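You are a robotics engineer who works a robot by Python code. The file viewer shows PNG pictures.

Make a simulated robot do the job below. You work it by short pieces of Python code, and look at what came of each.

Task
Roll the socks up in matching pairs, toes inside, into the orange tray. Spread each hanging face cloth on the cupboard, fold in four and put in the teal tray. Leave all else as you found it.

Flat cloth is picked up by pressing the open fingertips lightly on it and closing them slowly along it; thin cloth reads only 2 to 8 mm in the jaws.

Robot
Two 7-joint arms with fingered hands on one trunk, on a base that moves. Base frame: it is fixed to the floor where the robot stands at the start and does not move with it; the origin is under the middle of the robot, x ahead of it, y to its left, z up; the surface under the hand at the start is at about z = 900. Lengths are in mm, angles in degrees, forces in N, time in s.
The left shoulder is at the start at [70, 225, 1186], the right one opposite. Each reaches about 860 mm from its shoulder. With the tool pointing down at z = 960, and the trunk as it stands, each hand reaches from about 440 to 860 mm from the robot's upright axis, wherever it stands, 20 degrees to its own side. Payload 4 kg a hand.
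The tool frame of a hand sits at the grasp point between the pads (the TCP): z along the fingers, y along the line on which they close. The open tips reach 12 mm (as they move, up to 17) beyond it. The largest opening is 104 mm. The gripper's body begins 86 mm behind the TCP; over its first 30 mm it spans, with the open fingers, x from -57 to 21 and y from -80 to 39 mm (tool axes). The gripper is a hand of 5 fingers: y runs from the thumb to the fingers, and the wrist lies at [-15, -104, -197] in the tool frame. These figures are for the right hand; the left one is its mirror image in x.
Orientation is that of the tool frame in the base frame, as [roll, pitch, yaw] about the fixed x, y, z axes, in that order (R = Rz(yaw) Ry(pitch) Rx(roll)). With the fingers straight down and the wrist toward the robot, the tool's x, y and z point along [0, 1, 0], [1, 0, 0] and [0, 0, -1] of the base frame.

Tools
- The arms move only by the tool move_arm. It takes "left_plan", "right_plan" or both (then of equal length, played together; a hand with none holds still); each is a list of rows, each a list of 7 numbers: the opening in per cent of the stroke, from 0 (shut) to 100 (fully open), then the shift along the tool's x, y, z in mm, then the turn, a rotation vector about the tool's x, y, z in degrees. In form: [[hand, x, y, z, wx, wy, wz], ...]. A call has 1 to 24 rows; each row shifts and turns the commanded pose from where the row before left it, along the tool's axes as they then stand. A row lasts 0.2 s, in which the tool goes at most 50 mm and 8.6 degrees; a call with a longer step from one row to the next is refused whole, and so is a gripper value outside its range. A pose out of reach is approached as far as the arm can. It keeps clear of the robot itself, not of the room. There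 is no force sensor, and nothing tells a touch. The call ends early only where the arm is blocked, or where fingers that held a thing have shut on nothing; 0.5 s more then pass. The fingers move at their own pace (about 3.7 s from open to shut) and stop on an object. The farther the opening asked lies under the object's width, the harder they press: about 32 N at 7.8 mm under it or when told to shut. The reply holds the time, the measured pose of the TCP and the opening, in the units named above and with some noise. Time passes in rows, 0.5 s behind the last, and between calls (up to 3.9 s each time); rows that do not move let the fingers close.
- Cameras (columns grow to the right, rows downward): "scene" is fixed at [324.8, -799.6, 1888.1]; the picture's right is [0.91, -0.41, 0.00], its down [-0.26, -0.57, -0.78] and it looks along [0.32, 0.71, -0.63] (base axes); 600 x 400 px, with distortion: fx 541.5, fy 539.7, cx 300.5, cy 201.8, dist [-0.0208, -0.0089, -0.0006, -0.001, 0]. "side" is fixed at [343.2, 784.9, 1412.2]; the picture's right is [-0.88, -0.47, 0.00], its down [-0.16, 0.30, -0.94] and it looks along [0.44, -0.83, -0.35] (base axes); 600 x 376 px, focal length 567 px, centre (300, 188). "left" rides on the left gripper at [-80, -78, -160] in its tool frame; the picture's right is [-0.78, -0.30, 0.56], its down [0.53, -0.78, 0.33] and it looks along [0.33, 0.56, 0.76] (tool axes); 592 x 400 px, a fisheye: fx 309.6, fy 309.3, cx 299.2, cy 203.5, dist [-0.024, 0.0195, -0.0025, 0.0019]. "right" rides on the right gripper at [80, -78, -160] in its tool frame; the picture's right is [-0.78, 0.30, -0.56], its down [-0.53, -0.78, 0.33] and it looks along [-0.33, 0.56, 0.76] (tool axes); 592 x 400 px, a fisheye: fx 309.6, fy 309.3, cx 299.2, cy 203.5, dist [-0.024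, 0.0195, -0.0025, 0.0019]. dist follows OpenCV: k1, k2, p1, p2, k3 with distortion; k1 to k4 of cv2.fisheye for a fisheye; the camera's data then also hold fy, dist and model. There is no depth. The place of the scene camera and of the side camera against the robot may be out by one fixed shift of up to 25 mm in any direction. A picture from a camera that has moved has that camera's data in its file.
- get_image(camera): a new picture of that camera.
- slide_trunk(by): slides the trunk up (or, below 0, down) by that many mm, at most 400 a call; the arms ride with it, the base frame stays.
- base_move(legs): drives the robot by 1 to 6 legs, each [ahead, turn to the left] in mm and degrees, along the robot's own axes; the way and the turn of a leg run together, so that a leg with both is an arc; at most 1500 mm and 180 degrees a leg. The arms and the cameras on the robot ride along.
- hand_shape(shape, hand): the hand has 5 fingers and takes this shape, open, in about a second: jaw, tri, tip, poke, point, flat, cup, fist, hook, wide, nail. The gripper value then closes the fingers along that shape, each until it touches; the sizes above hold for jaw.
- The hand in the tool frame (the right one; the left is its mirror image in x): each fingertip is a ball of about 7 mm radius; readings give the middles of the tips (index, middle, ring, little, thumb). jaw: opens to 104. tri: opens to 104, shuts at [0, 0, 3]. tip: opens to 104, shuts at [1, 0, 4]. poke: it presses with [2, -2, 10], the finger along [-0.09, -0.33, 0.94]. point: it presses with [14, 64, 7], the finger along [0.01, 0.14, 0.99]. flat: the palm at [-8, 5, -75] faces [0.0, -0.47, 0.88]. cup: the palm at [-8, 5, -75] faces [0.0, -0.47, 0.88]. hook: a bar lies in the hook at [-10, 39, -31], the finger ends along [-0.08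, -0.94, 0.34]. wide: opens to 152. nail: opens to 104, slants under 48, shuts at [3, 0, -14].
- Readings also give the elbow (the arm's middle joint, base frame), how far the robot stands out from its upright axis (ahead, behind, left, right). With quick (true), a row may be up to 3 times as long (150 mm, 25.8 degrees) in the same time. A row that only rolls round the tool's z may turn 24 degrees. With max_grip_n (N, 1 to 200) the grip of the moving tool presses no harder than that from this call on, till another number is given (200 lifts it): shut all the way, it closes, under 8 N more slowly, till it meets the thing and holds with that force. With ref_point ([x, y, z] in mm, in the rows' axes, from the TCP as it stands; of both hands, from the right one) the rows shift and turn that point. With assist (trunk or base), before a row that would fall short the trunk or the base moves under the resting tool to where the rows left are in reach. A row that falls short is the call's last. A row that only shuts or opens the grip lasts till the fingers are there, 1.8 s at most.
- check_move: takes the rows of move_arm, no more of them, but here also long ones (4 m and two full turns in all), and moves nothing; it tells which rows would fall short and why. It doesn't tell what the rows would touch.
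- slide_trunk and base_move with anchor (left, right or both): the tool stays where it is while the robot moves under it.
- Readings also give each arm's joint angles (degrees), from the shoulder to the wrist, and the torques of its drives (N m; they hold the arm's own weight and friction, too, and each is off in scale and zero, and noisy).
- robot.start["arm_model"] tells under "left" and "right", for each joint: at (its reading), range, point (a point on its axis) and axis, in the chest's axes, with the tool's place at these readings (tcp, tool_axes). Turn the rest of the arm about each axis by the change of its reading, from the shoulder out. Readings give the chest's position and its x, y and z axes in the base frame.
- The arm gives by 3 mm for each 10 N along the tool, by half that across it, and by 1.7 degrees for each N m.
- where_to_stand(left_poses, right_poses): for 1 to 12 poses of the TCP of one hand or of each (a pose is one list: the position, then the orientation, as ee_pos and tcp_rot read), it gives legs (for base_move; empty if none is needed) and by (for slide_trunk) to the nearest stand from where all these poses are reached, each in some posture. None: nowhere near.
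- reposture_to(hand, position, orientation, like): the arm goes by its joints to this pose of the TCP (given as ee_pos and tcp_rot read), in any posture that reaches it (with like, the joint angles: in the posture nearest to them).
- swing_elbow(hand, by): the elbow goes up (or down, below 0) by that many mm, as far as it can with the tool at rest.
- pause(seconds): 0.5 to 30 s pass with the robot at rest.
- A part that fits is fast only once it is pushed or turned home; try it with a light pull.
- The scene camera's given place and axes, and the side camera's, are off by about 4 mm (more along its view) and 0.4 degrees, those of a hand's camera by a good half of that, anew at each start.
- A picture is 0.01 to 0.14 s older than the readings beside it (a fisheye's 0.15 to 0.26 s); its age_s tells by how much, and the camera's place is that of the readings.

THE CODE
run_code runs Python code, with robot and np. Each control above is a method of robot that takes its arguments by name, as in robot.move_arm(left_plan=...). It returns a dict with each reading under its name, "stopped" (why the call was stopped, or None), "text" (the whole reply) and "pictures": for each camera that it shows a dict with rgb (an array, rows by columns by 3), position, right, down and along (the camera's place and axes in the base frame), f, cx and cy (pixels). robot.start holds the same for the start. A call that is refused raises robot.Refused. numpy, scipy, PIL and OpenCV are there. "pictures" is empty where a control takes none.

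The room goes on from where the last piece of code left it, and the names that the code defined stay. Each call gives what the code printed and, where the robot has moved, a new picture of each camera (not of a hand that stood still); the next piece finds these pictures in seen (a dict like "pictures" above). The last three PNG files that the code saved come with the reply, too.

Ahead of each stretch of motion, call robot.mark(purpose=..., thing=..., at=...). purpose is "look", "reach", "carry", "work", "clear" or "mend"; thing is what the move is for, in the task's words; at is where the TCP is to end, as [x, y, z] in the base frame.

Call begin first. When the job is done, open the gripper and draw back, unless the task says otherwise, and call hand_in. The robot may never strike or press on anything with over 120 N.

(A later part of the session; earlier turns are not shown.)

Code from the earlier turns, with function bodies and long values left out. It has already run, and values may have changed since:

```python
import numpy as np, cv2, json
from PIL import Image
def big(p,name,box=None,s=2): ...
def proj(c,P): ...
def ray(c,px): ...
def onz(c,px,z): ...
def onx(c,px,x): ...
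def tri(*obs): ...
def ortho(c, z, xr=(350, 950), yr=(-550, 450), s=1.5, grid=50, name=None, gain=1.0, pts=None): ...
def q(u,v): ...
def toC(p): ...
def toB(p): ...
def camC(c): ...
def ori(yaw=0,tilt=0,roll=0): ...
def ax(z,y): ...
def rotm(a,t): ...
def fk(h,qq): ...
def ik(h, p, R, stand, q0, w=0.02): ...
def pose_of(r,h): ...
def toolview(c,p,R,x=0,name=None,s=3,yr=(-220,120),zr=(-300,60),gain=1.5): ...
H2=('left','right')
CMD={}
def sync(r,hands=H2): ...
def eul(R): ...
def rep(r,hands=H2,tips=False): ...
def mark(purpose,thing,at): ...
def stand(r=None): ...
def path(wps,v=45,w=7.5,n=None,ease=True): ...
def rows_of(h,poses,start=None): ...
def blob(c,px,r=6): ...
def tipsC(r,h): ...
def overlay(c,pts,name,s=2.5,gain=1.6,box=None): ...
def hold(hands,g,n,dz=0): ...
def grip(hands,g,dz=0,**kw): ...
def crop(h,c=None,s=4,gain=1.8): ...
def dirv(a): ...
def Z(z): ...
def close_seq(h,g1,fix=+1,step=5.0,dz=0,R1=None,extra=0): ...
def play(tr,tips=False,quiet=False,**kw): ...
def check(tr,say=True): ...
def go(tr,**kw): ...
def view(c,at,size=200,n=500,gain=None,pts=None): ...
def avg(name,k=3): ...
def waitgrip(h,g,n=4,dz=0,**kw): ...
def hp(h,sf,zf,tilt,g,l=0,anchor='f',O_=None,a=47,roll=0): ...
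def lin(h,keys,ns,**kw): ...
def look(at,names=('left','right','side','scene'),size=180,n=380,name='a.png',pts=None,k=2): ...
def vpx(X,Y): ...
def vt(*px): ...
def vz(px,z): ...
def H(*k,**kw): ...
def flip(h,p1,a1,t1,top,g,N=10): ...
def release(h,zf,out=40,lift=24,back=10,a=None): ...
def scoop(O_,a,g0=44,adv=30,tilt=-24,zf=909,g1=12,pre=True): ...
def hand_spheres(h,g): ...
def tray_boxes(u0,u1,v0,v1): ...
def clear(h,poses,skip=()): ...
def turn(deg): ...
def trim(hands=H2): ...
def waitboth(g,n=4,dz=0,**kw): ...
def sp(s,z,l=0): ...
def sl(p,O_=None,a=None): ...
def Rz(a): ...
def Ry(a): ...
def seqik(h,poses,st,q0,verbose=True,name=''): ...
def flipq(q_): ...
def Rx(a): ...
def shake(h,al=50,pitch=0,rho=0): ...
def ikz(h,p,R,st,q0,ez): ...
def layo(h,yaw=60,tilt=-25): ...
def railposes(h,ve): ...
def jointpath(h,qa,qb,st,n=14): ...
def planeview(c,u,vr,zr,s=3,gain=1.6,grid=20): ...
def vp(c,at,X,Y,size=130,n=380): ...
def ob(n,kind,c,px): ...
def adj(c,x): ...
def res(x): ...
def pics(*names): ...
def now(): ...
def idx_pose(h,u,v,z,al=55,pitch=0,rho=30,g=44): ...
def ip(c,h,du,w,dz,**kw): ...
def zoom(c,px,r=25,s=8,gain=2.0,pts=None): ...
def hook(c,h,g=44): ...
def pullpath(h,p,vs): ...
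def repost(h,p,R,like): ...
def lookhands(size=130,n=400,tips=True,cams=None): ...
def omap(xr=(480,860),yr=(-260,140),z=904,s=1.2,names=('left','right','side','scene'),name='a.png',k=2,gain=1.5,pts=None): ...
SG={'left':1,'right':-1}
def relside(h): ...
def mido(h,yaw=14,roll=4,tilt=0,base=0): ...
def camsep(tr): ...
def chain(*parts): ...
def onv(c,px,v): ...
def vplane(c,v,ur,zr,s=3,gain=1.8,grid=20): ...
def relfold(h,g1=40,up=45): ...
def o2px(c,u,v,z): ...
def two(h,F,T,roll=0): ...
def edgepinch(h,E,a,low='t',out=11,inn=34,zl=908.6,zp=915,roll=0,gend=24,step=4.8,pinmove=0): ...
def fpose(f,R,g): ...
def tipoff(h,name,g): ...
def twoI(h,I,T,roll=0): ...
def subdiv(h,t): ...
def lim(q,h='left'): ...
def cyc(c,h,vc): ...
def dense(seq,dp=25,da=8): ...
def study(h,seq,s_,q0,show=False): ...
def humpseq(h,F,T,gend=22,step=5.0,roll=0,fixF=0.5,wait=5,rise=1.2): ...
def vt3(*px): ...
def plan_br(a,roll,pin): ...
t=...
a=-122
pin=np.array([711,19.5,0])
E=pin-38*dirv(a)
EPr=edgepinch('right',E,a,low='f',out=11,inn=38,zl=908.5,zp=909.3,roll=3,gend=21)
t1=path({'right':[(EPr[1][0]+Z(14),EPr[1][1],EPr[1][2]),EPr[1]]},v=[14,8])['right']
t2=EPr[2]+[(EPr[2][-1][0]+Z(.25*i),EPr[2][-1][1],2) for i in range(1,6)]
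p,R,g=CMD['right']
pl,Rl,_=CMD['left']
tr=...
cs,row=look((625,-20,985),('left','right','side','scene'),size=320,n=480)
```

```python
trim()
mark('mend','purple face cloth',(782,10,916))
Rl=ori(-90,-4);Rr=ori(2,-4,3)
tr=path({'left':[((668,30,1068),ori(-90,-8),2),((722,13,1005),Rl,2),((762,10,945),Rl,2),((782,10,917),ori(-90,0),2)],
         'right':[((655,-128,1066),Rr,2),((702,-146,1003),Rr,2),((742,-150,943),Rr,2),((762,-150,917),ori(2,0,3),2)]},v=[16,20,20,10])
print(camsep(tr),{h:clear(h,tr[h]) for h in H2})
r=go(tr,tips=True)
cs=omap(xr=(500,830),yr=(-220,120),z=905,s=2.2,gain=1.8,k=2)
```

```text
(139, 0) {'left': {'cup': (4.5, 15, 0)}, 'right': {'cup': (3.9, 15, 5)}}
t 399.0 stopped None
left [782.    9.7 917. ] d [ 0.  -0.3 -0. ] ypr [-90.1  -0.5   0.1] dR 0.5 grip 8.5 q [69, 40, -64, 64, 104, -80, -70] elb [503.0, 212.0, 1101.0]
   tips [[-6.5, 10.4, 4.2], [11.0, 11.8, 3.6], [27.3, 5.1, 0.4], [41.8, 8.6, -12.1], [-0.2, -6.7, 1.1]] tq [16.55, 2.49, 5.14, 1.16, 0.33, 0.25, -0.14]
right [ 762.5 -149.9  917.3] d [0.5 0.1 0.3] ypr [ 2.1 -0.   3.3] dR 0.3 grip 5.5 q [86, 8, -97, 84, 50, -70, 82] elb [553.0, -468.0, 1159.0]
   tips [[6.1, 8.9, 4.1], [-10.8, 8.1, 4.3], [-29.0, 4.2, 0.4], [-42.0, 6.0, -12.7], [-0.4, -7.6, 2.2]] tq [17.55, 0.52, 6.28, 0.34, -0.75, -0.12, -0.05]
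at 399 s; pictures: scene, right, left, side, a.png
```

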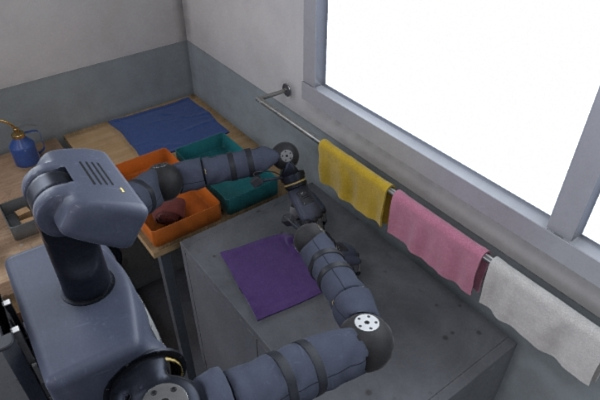

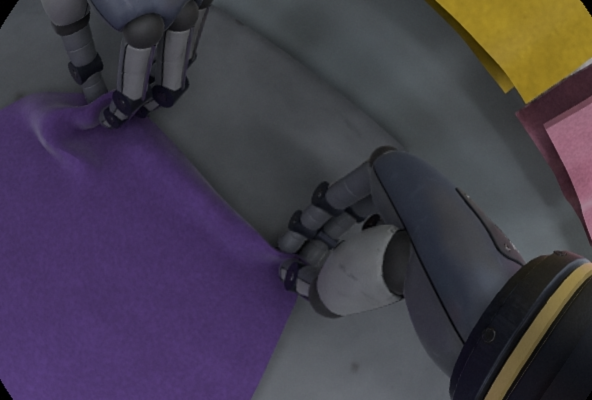

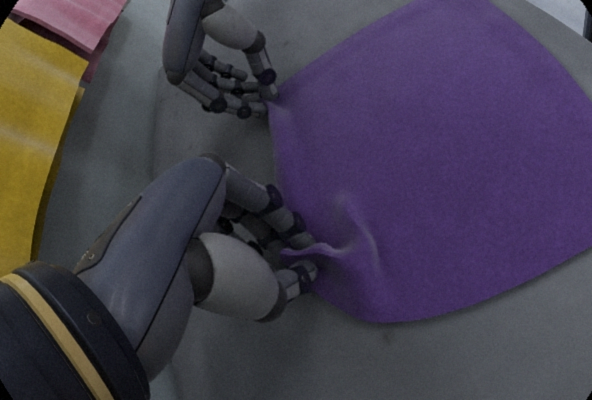

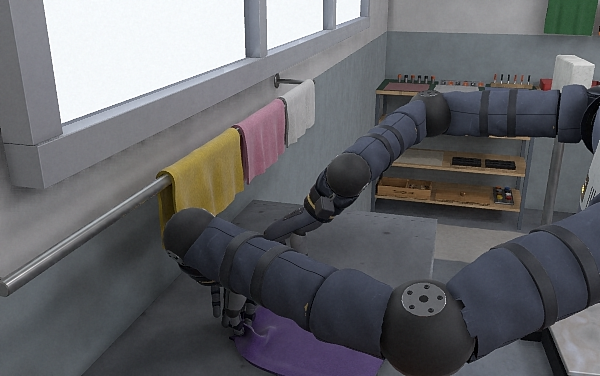

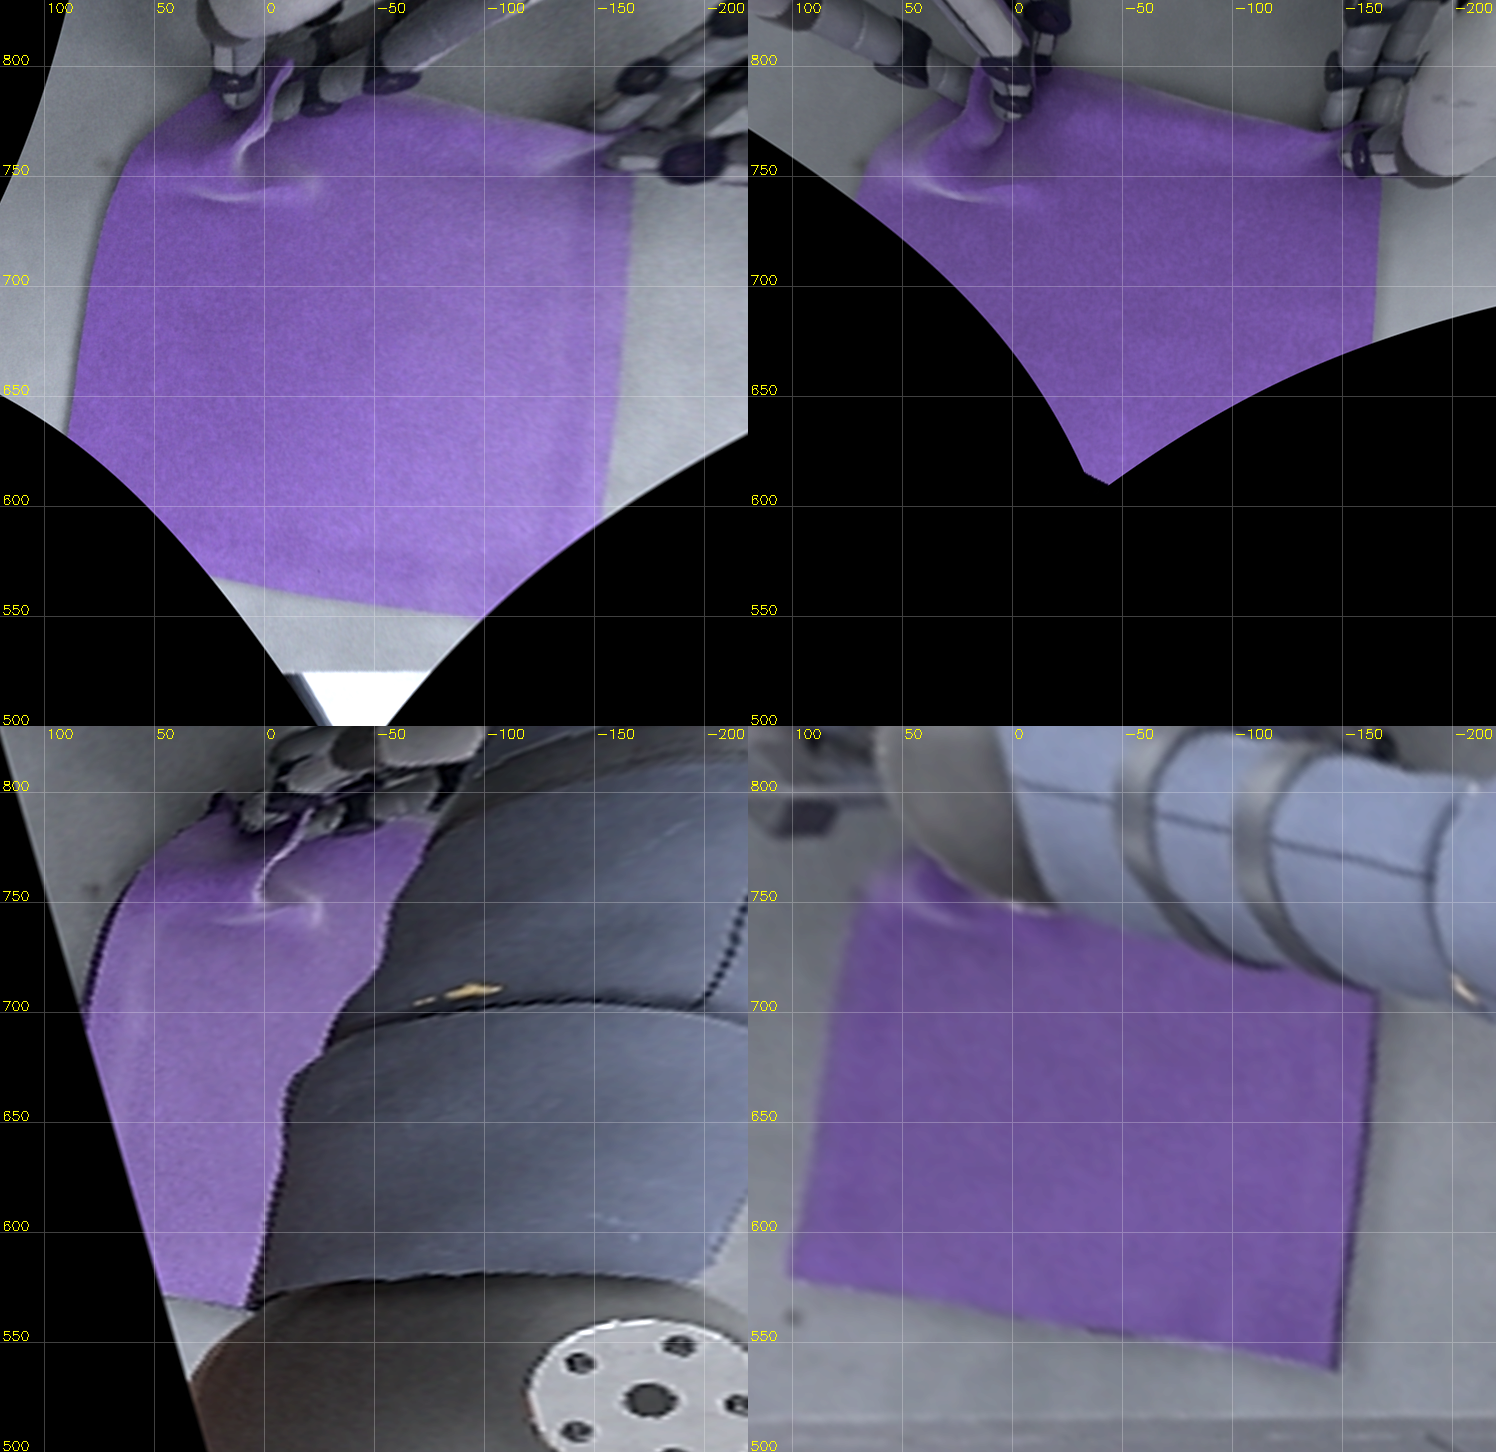

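```python
def dig(h):
    p,R,g=CMD[h];g=max(g,8);return p+R@np.array([0,g/2+7,3.8]),p+R@np.array([0,-g/2-7.5,2.3])
def digpath(h,keys,ns,roll=0):
    out=[]
    for (F0,T0),(F1,T1),n in zip(keys[:-1],keys[1:],ns):
        for i in range(1,n+1):
            x=i/n;out.append(two(h,np.array(F0,float)*(1-x)+np.array(F1,float)*x,np.array(T0,float)*(1-x)+np.array(T1,float)*x,roll))
    return out
tl=digpath('left',[dig('left'),((783,-3,910.3),(783,22,910.3)),((793,-3,910),(790,62,909.8)),((790,-3,925),(786,62,925))],[1,8,2])
tr_=digpath('right',[dig('right'),((775,-150,910.3),(750,-150.5,910.3)),((800,-153,909.8),(750,-150.5,910)),((802,-153,925),(746,-150.5,925))],[1,8,2],roll=3)
t1={'left':tl,'right':tr_}
M={'left':np.array([697,60,0.]),'right':np.array([663,-138,0.])}
tr=chain(lambda:t1,lambda:path({'left':[((755,45,965),ori(-70),56),(M['left']+Z(985),mido('left',8,2,0,-9),56)],'right':[((735,-146,965),ori(0,0,3),56),(M['right']+Z(985),mido('right',8,2,0,-9),56)]},w=8))
print(camsep(tr),{h:clear(h,tr[h]) for h in H2})
mark('clear','purple face cloth',tl[-1][0]);r=go(t1,quiet=True)
mark('mend','purple face cloth',M['left']+Z(985));r=go({h:tr[h][len(tl):] for h in H2},tips=True)
cs=omap(xr=(510,850),yr=(-210,130),z=905,s=2.2,gain=1.8,k=3)
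```

```text
(75, 20) {'left': {'cup': (0.6, 8, 20)}, 'right': {'cup': (0.5, 8, 5)}}
t 404.1 stopped None
left [697.3  60.1 985. ] d [ 0.3  0.1 -0. ] ypr [-17.    0.2  -1.9] dR 0.2 grip 55.1 q [67, 70, -64, 117, 67, -64, 34] elb [379.0, 323.0, 1145.0]
   tips [[-6.0, 33.5, 4.3], [11.1, 34.3, 4.0], [27.3, 36.4, 0.1], [42.1, 37.0, -12.0], [0.1, -36.4, 3.0]] tq [10.66, 2.93, 6.52, -0.8, -0.39, 0.49, -0.23]
right [ 664.1 -138.1  985.7] d [ 1.1 -0.1  0.7] ypr [-0.7  0.1  1.8] dR 0.4 grip 54.0 q [93, 9, -94, 104, 55, -88, 96] elb [554.0, -468.0, 1202.0]
   tips [[6.1, 35.3, 3.5], [-11.9, 35.4, 3.5], [-27.6, 34.9, -0.3], [-42.6, 37.3, -12.3], [0.3, -35.9, 2.4]] tq [16.01, 1.16, 6.66, -0.38, -0.72, -0.06, -0.08]
at 404 s; pictures: scene, right, left, side, a.png
```

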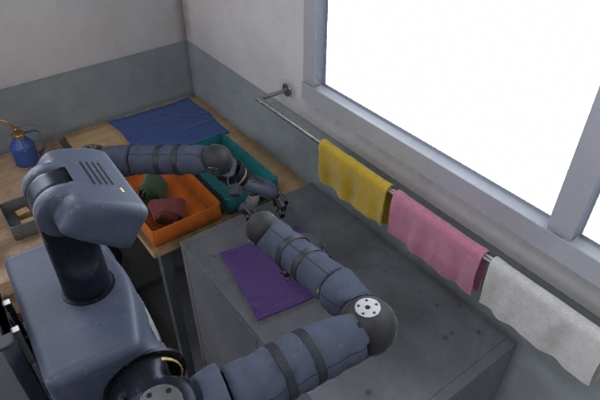

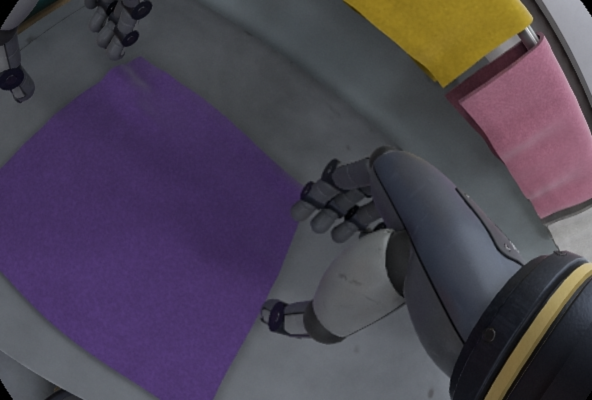

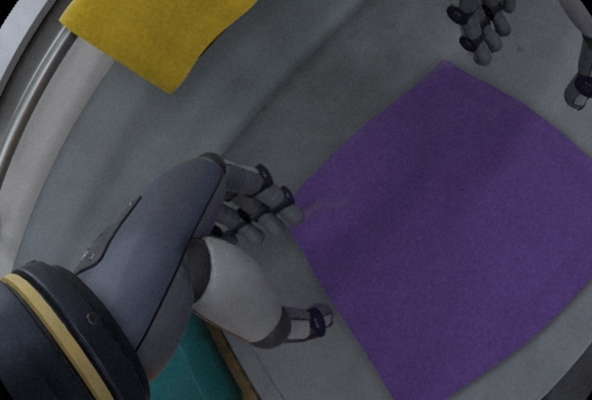

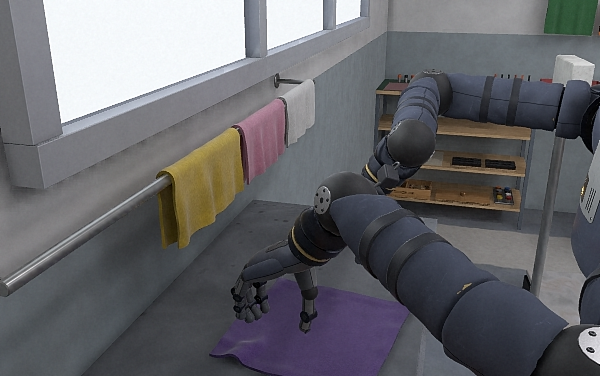

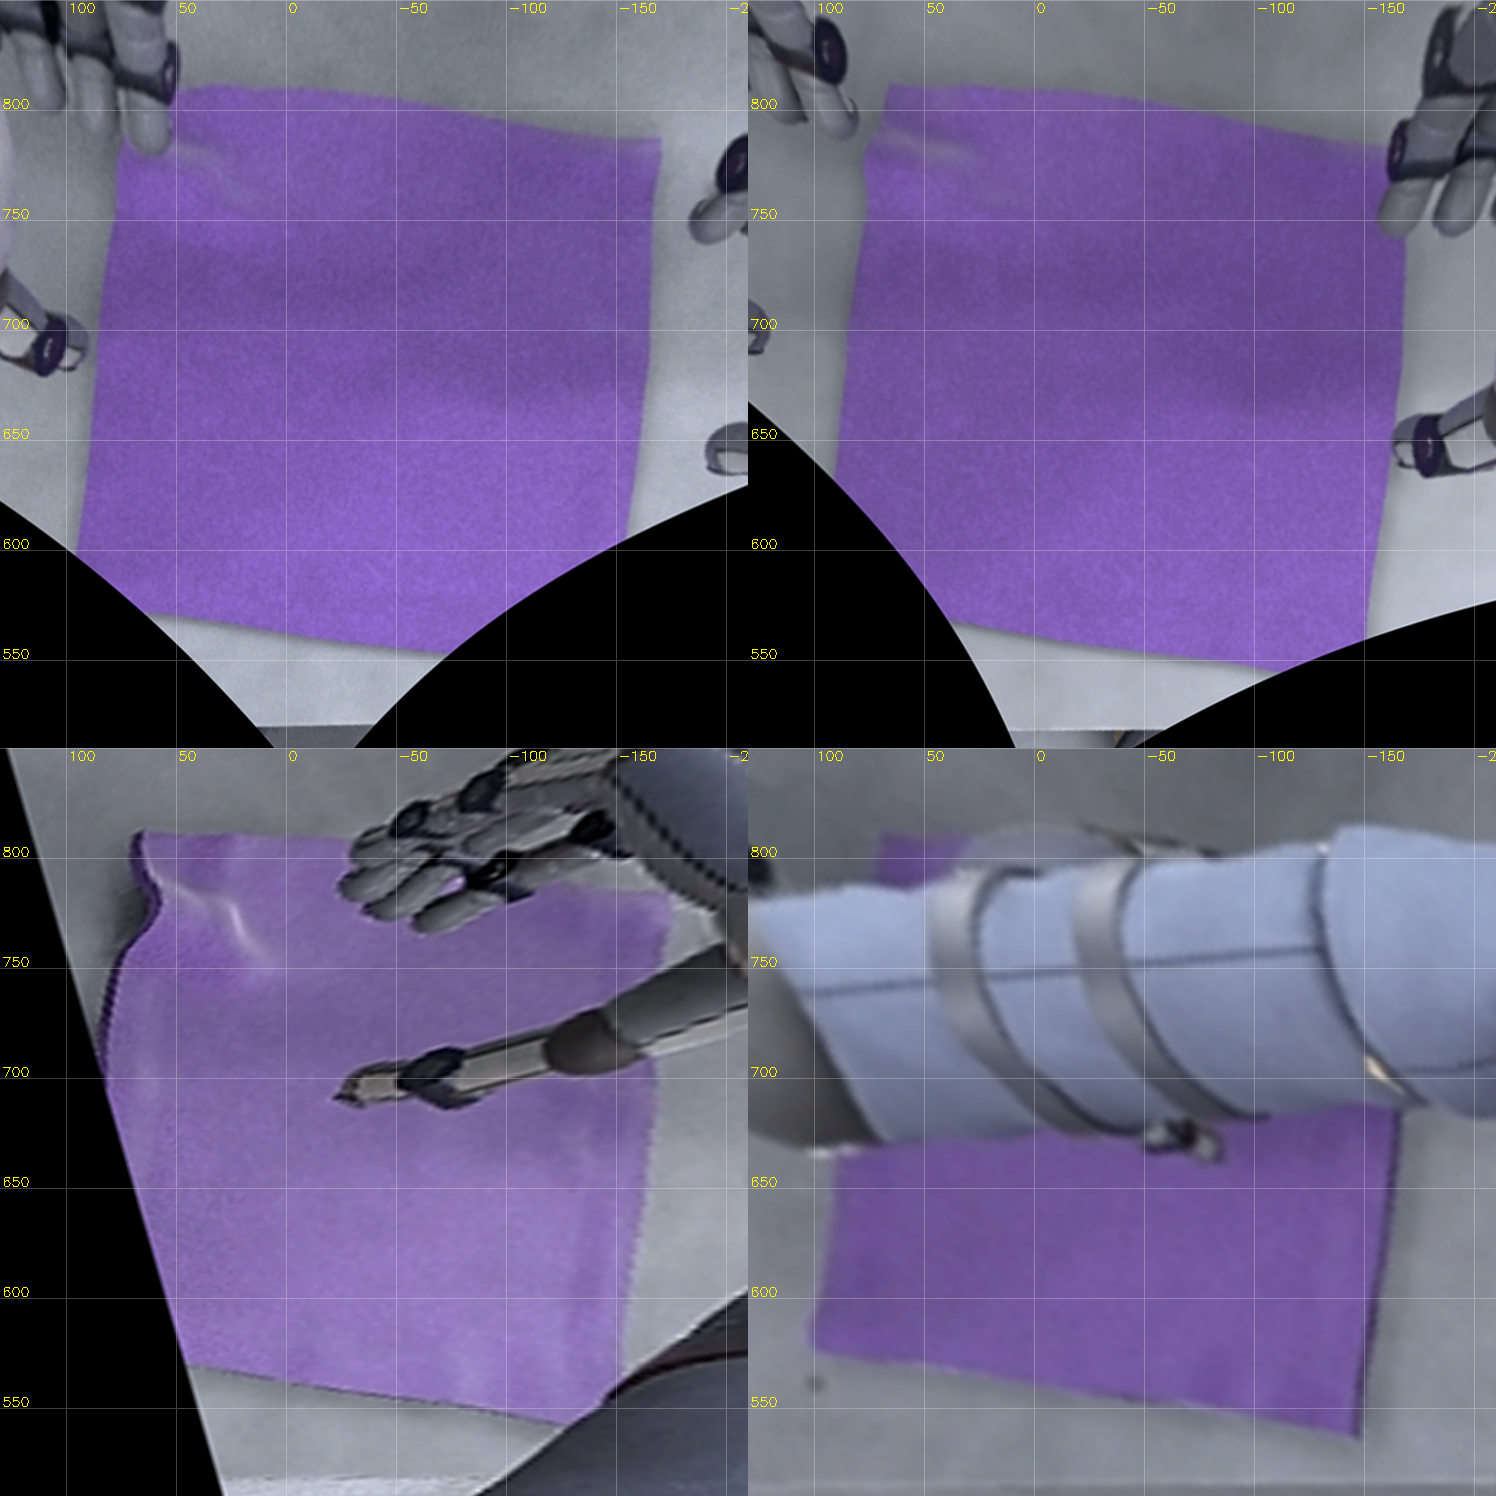

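```python
trim()
def midpinch(Mp,base,gap=68,zT=908.8,zF=909.3,yaw=8,roll=2):
    A={};CLS={}
    for h in H2:
        d=dirv(base-SG[h]*yaw);m=np.array([Mp[h][0],Mp[h][1],0.])
        A[h],CLS[h]=humpseq(h,m+d*gap/2+Z(zF),m-d*gap/2+Z(zT),roll=-SG[h]*roll,wait=6,rise=1.5)
    t1=path({h:[(A[h][0]+Z(12),A[h][1],A[h][2]),A[h]] for h in H2},v=[24,6])
    return {h:t1[h]+CLS[h] for h in H2}
M={'left':(695,63),'right':(666.5,-140)}
tr=midpinch(M,-7.5);print(camsep(tr))
mark('mend','purple face cloth',tr['left'][-1][0])
r=go(tr,tips=True,max_grip_n=8)
cs=omap(xr=(510,850),yr=(-210,130),z=905,s=2.2,gain=1.8,k=3)
```

```text
(77, 0)
t 409.0 stopped None
left [694.5  63.  913.4] d [-0.5 -0.1 -0.2] ypr [-15.7   5.1  -1.8] dR 0.3 grip 13.7 q [56, 72, -67, 118, 51, -50, 42] elb [358.0, 329.0, 1128.0]
   tips [[-5.8, 11.5, 2.9], [11.0, 12.7, 2.8], [27.7, 8.3, 0.3], [42.7, 11.1, -12.2], [-0.7, -7.4, 0.5]] tq [8.89, 4.37, 5.44, 0.03, -0.43, 0.14, -0.22]
right [ 666.1 -139.8  913.9] d [-0.4  0.3  0.3] ypr [0.7 5.4 1.8] dR 0.3 grip 10.4 q [86, 8, -102, 105, 40, -84, 102] elb [553.0, -467.0, 1161.0]
   tips [[5.9, 11.7, 3.0], [-10.7, 11.0, 3.6], [-28.3, 5.2, 0.4], [-41.6, 8.3, -12.0], [0.3, -6.9, 0.8]] tq [14.6, 0.65, 5.65, 0.66, -0.49, -0.24, -0.07]
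at 409 s; pictures: scene, right, left, side, a.png
```

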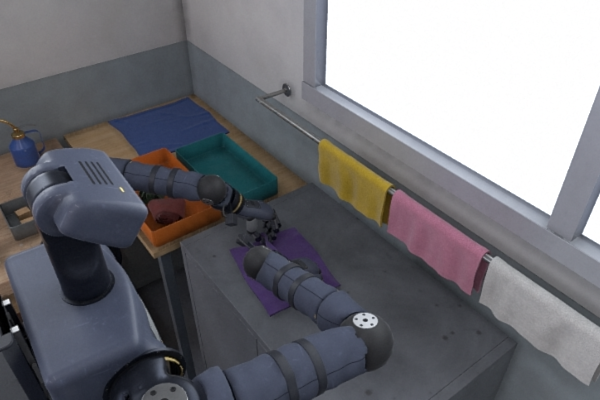

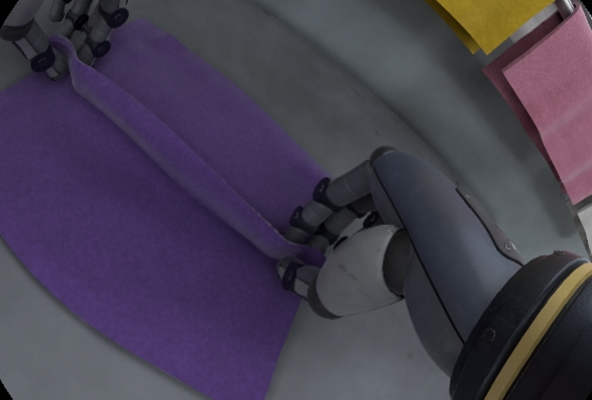

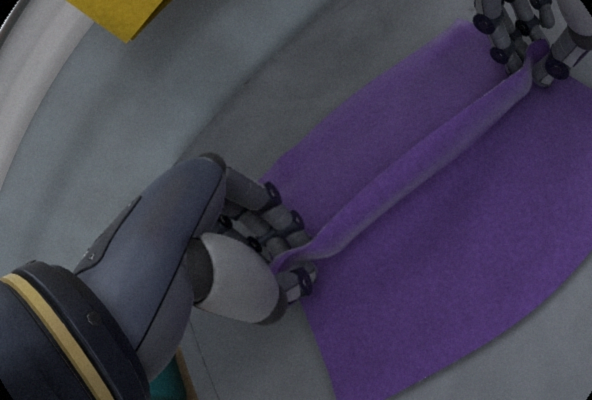

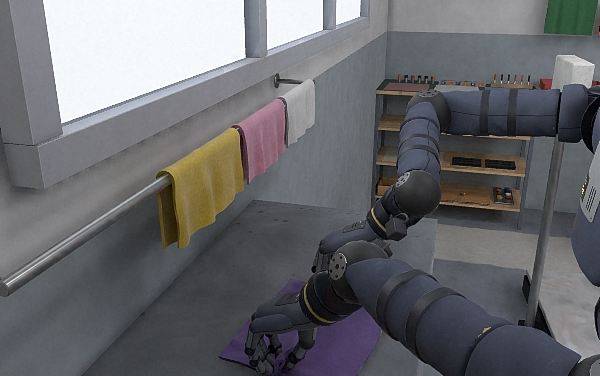

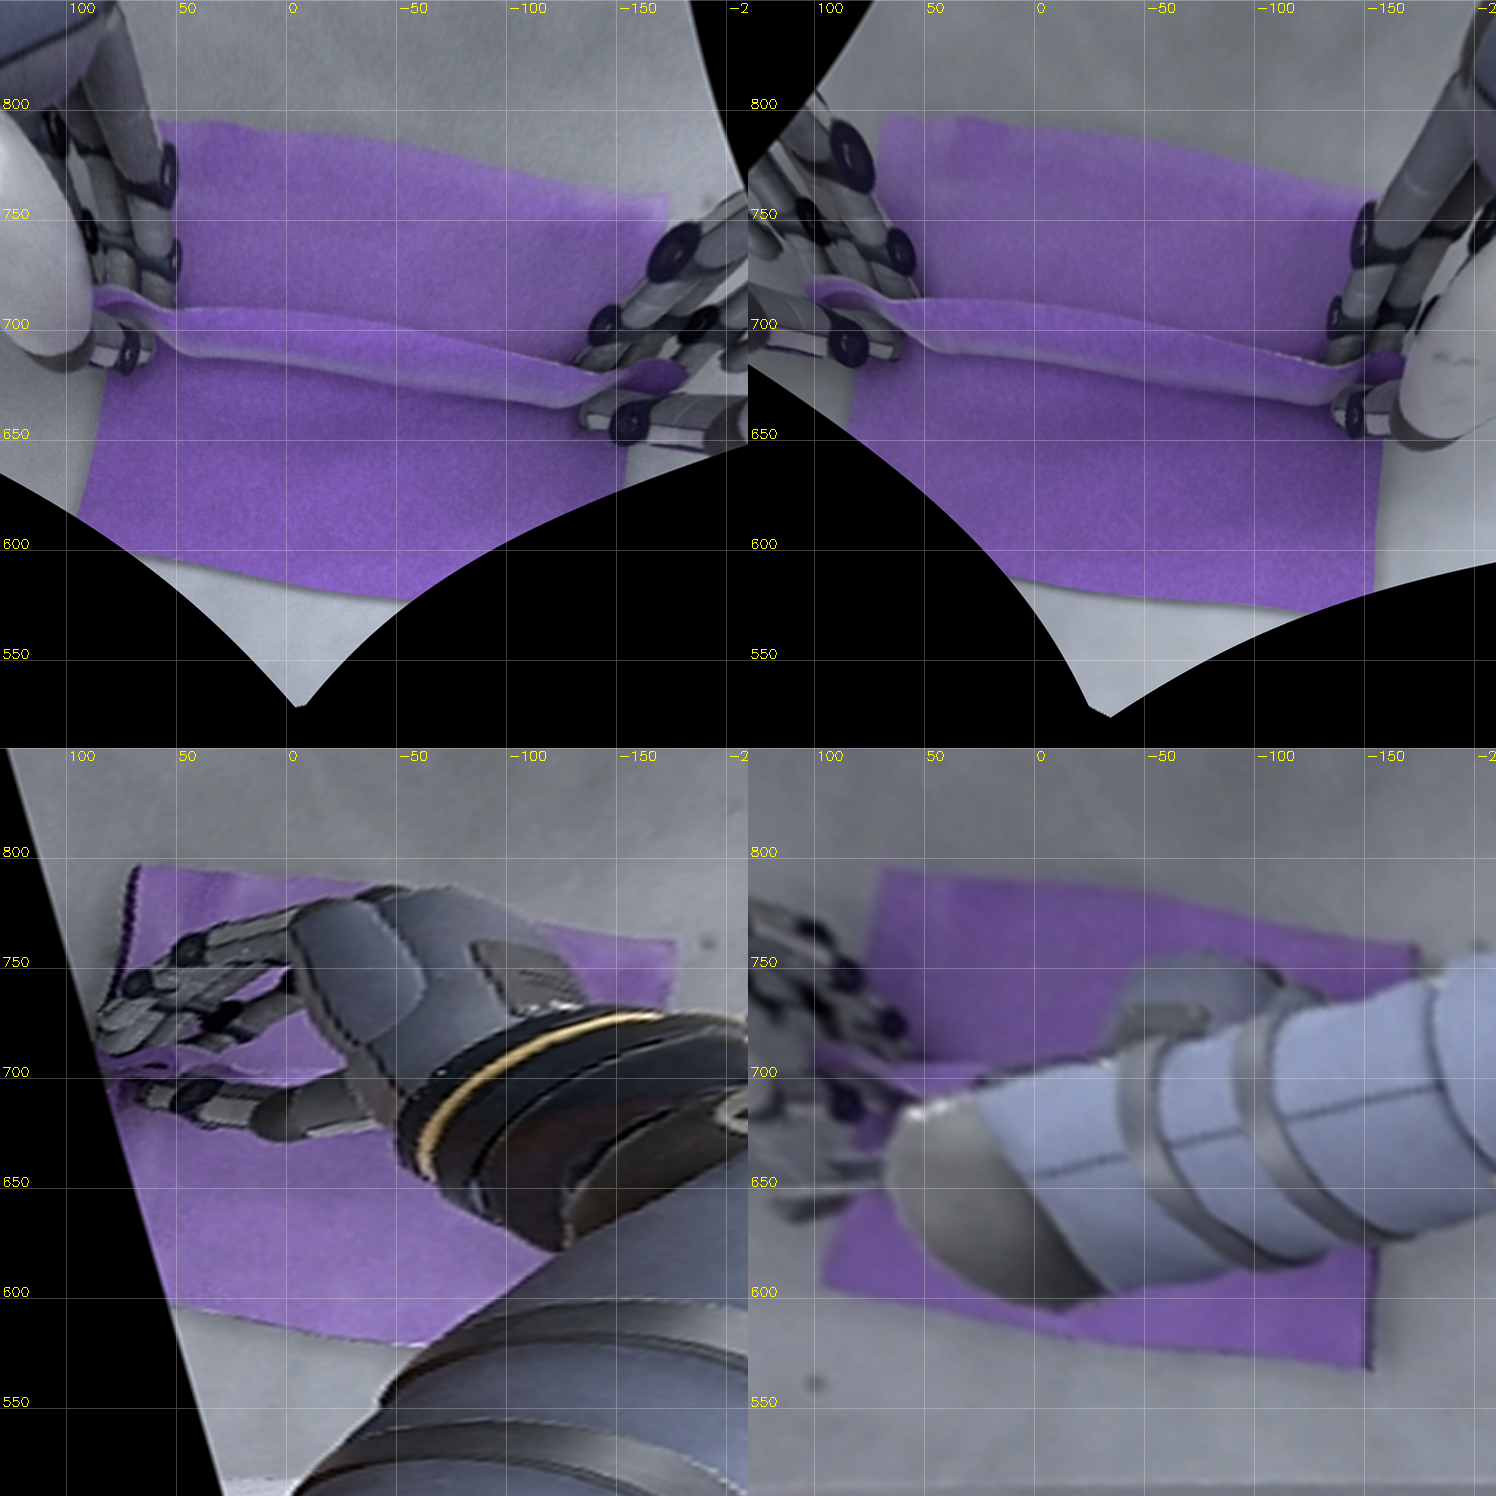

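```python
def fold1(base,ctr,sep,keys=None):
    d=dirv(base);n=dirv(base+90);ctr=np.array([ctr[0],ctr[1],0.])
    P0={h:CMD[h][0].copy() for h in H2};R0_={h:CMD[h][1] for h in H2}
    def K(h,s,z,t): return (ctr+s*d+SG[h]*sep/2*n+Z(z),mido(h,8,2,t,base),2)
    s0=float(((P0['left']+P0['right'])/2-ctr)@d)
    keys=keys or [(s0+22,990,2),(128,1030,0),(150,1030,0),(146,1018,0),(122,1008,0),(90,996,2),(54,968,6),(22,934,10),(0,921.5,12)]
    wp={h:[(P0[h]+Z(1),R0_[h],2),(P0[h]+Z(8),R0_[h],2)]+[K(h,*k) for k in keys] for h in H2}
    return path(wp,v=[.7,5,18,20,14,10,16,18,18,16,10])
tr=fold1(-7.5,(618,-45),204.5)
print(camsep(tr),{h:clear(h,tr[h]) for h in H2},len(tr['left']))
mark('work','purple face cloth',tr['left'][-1][0])
r=go(tr,tips=True)
cs=omap(xr=(540,820),yr=(-210,130),z=907,s=2.3,gain=1.8,k=3)
```

```text
(79, 13) {'left': {'cup': (1.5, 0, 20)}, 'right': {'cup': (1.5, 0, 20)}} 26
t 415.1 stopped None
left [630.9  56.7 921.2] d [-0.5  0.3 -0.3] ypr [-15.6  11.8  -2.1] dR 0.3 grip 10.4 q [49, 84, -69, 134, 34, -43, 59] elb [304.0, 348.0, 1157.0]
   tips [[-4.3, 11.2, 2.4], [10.6, 11.4, 3.1], [27.4, 7.4, -0.3], [42.1, 8.5, -12.1], [-1.7, -6.8, 0.6]] tq [6.61, 6.09, 5.93, 0.11, -0.53, 0.36, -0.16]
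right [ 603.9 -146.3  921.4] d [-0.8  0.1 -0.1] ypr [ 0.5 12.   2.2] dR 0.3 grip 10.0 q [86, 7, -105, 119, 32, -96, 114] elb [553.0, -460.0, 1157.0]
   tips [[6.4, 11.5, 4.5], [-10.7, 11.0, 3.6], [-28.3, 5.2, 0.4], [-41.6, 8.3, -12.0], [0.3, -6.9, 0.8]] tq [13.67, -0.32, 5.84, 1.0, -0.86, -0.44, -0.05]
at 415 s; pictures: scene, right, left, side, a.png
```

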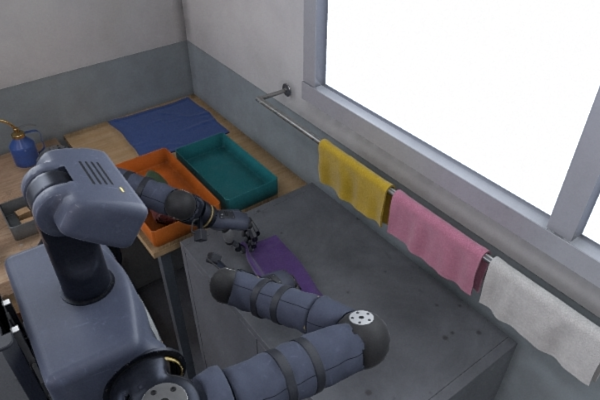

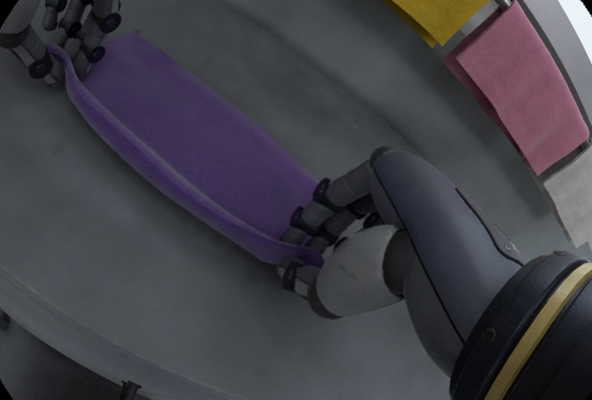

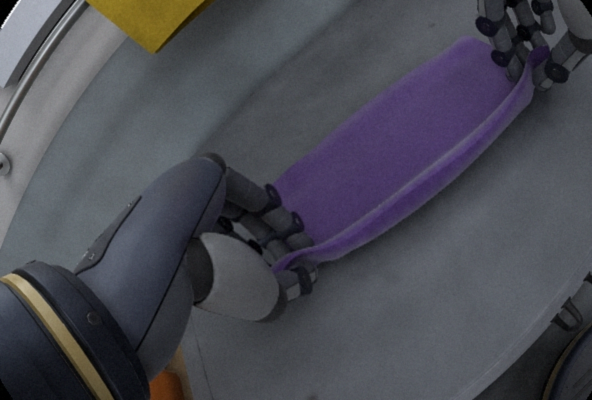

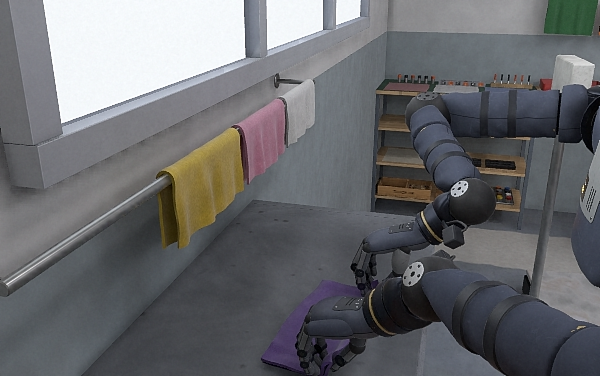

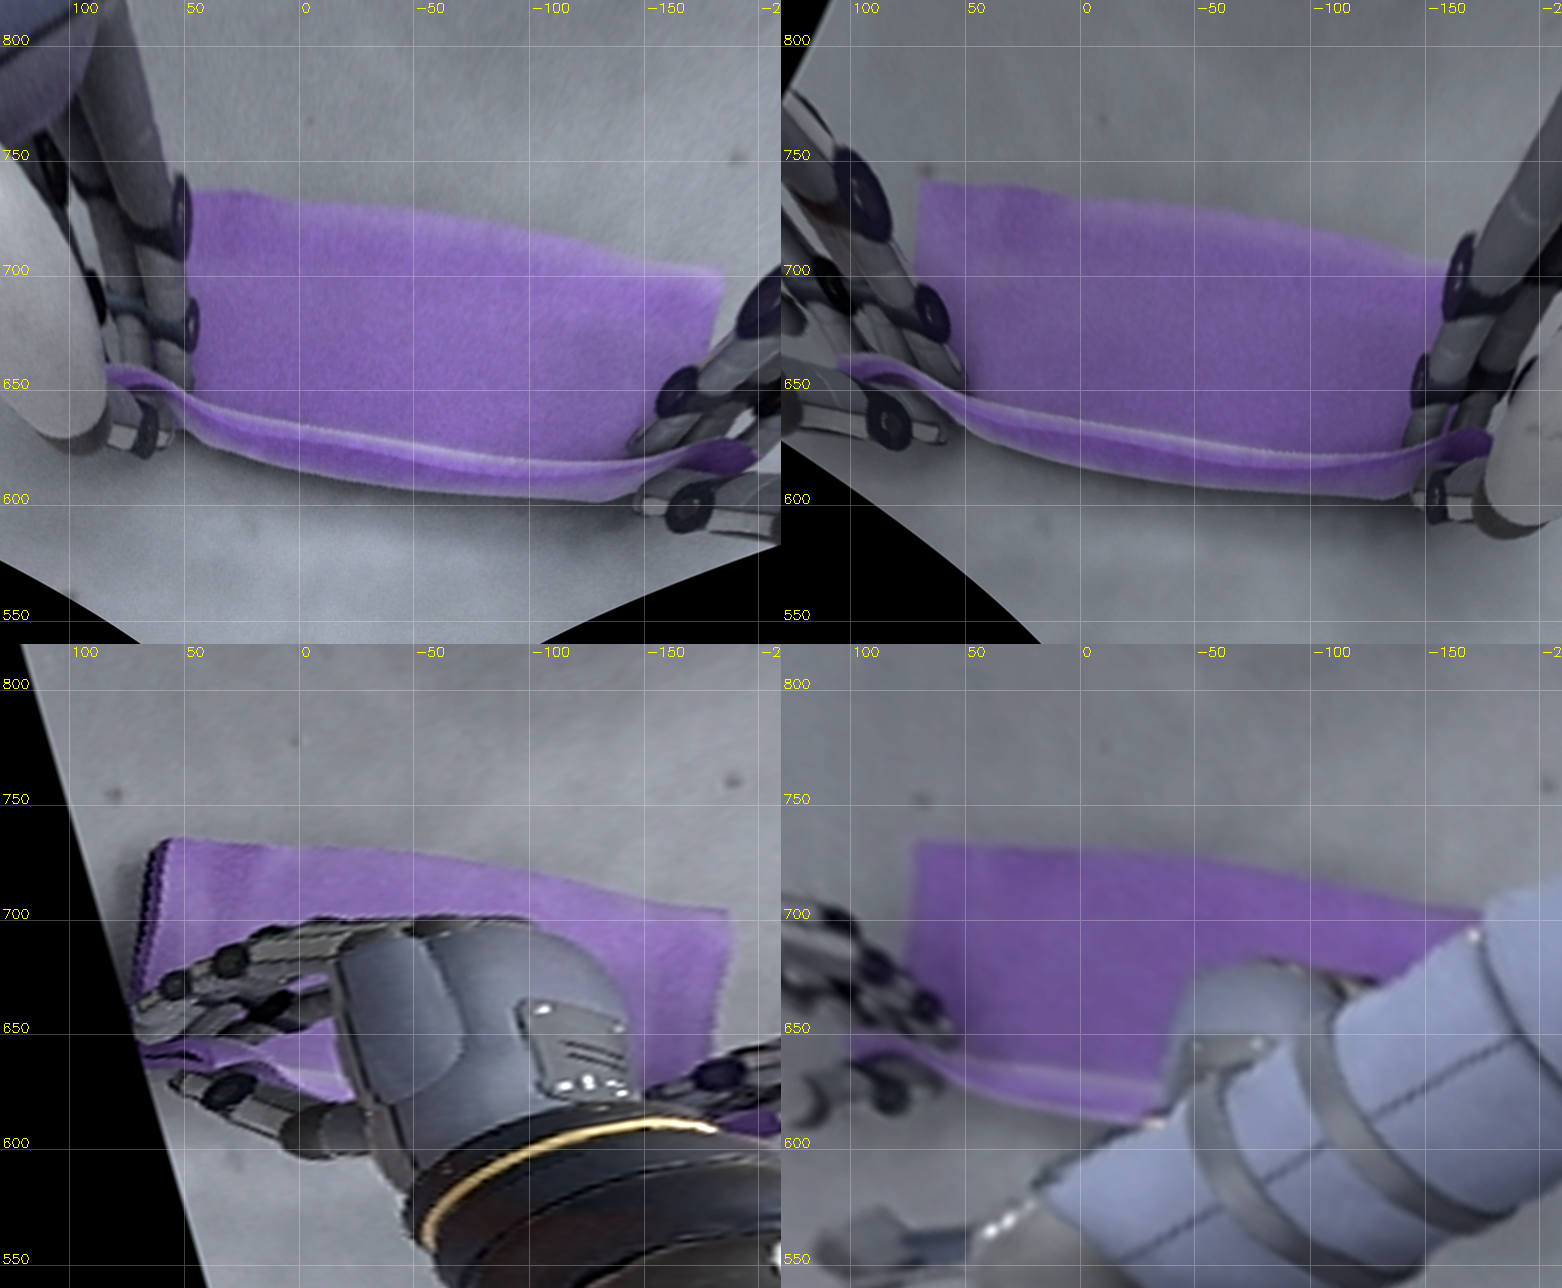

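```python
def relfold(h,g1=44,up=30):
    p,R,g=CMD[h];e=eul(R);f=p+R@np.array([0,12,3.5]);out=[]
    for gg,dz,t in [(14,0,e[1]-2),(20,0,e[1]-6),(26,0,3),(32,1,0),(38,4,0),(g1,14,0),(g1+4,up,0)]:
        Ri=ori(e[0],t,e[2]);out.append((f+Z(dz)-Ri@np.array([0,gg/2+7,3.5]),Ri,gg))
    return out
t1={h:relfold(h) for h in H2}
tr=chain(lambda:t1,lambda:path({'left':[((640,20,985),ori(-50),56),((654,-50,985),ori(-97),56)],'right':[((630,-240,1000),ori(-12,-6,6),44),((655,-330,1030),ori(-28,-8,14),44)]},w=8))
print(camsep(tr))
mark('clear','purple face cloth',t1['left'][-1][0]);assert check(tr)
r=play(t1,quiet=True)
mark('reach','purple face cloth',(654,-50,985));r=play({h:tr[h][7:] for h in H2},tips=True)
cs=omap(xr=(540,800),yr=(-210,120),z=908,s=2.5,gain=1.8,k=3)
```

```text
(82, 3)
19 rows: every row is in reach
t 420.0 stopped None
left [653.4 -49.8 983.9] d [-0.6  0.2 -1.1] ypr [-97.2  -0.    0. ] dR 0.2 grip 54.0 q [68, 51, -62, 101, 106, -78, -49] elb [462.0, 262.0, 1115.0]
   tips [[-6.0, 34.8, 4.3], [11.1, 34.2, 2.4], [27.0, 35.6, -0.3], [41.8, 36.9, -12.7], [1.4, -35.0, 2.8]] tq [13.89, 1.12, 6.69, -0.39, 0.48, 0.36, -0.22]
right [ 654.7 -330.6 1030.1] d [-0.3 -0.6  0.1] ypr [-28.1  -7.9  14.1] dR 0.2 grip 44.0 q [91, 43, -82, 123, 63, -92, 109] elb [472.0, -646.0, 1194.0]
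   tips [[6.3, 29.4, 4.6], [-11.9, 29.2, 4.4], [-27.9, 29.9, 0.6], [-43.3, 31.7, -12.7], [0.7, -30.2, 2.8]] tq [14.21, -0.07, 6.21, -0.59, -0.69, -0.06, -0.04]
at 420 s; pictures: scene, right, left, side, a.png
```

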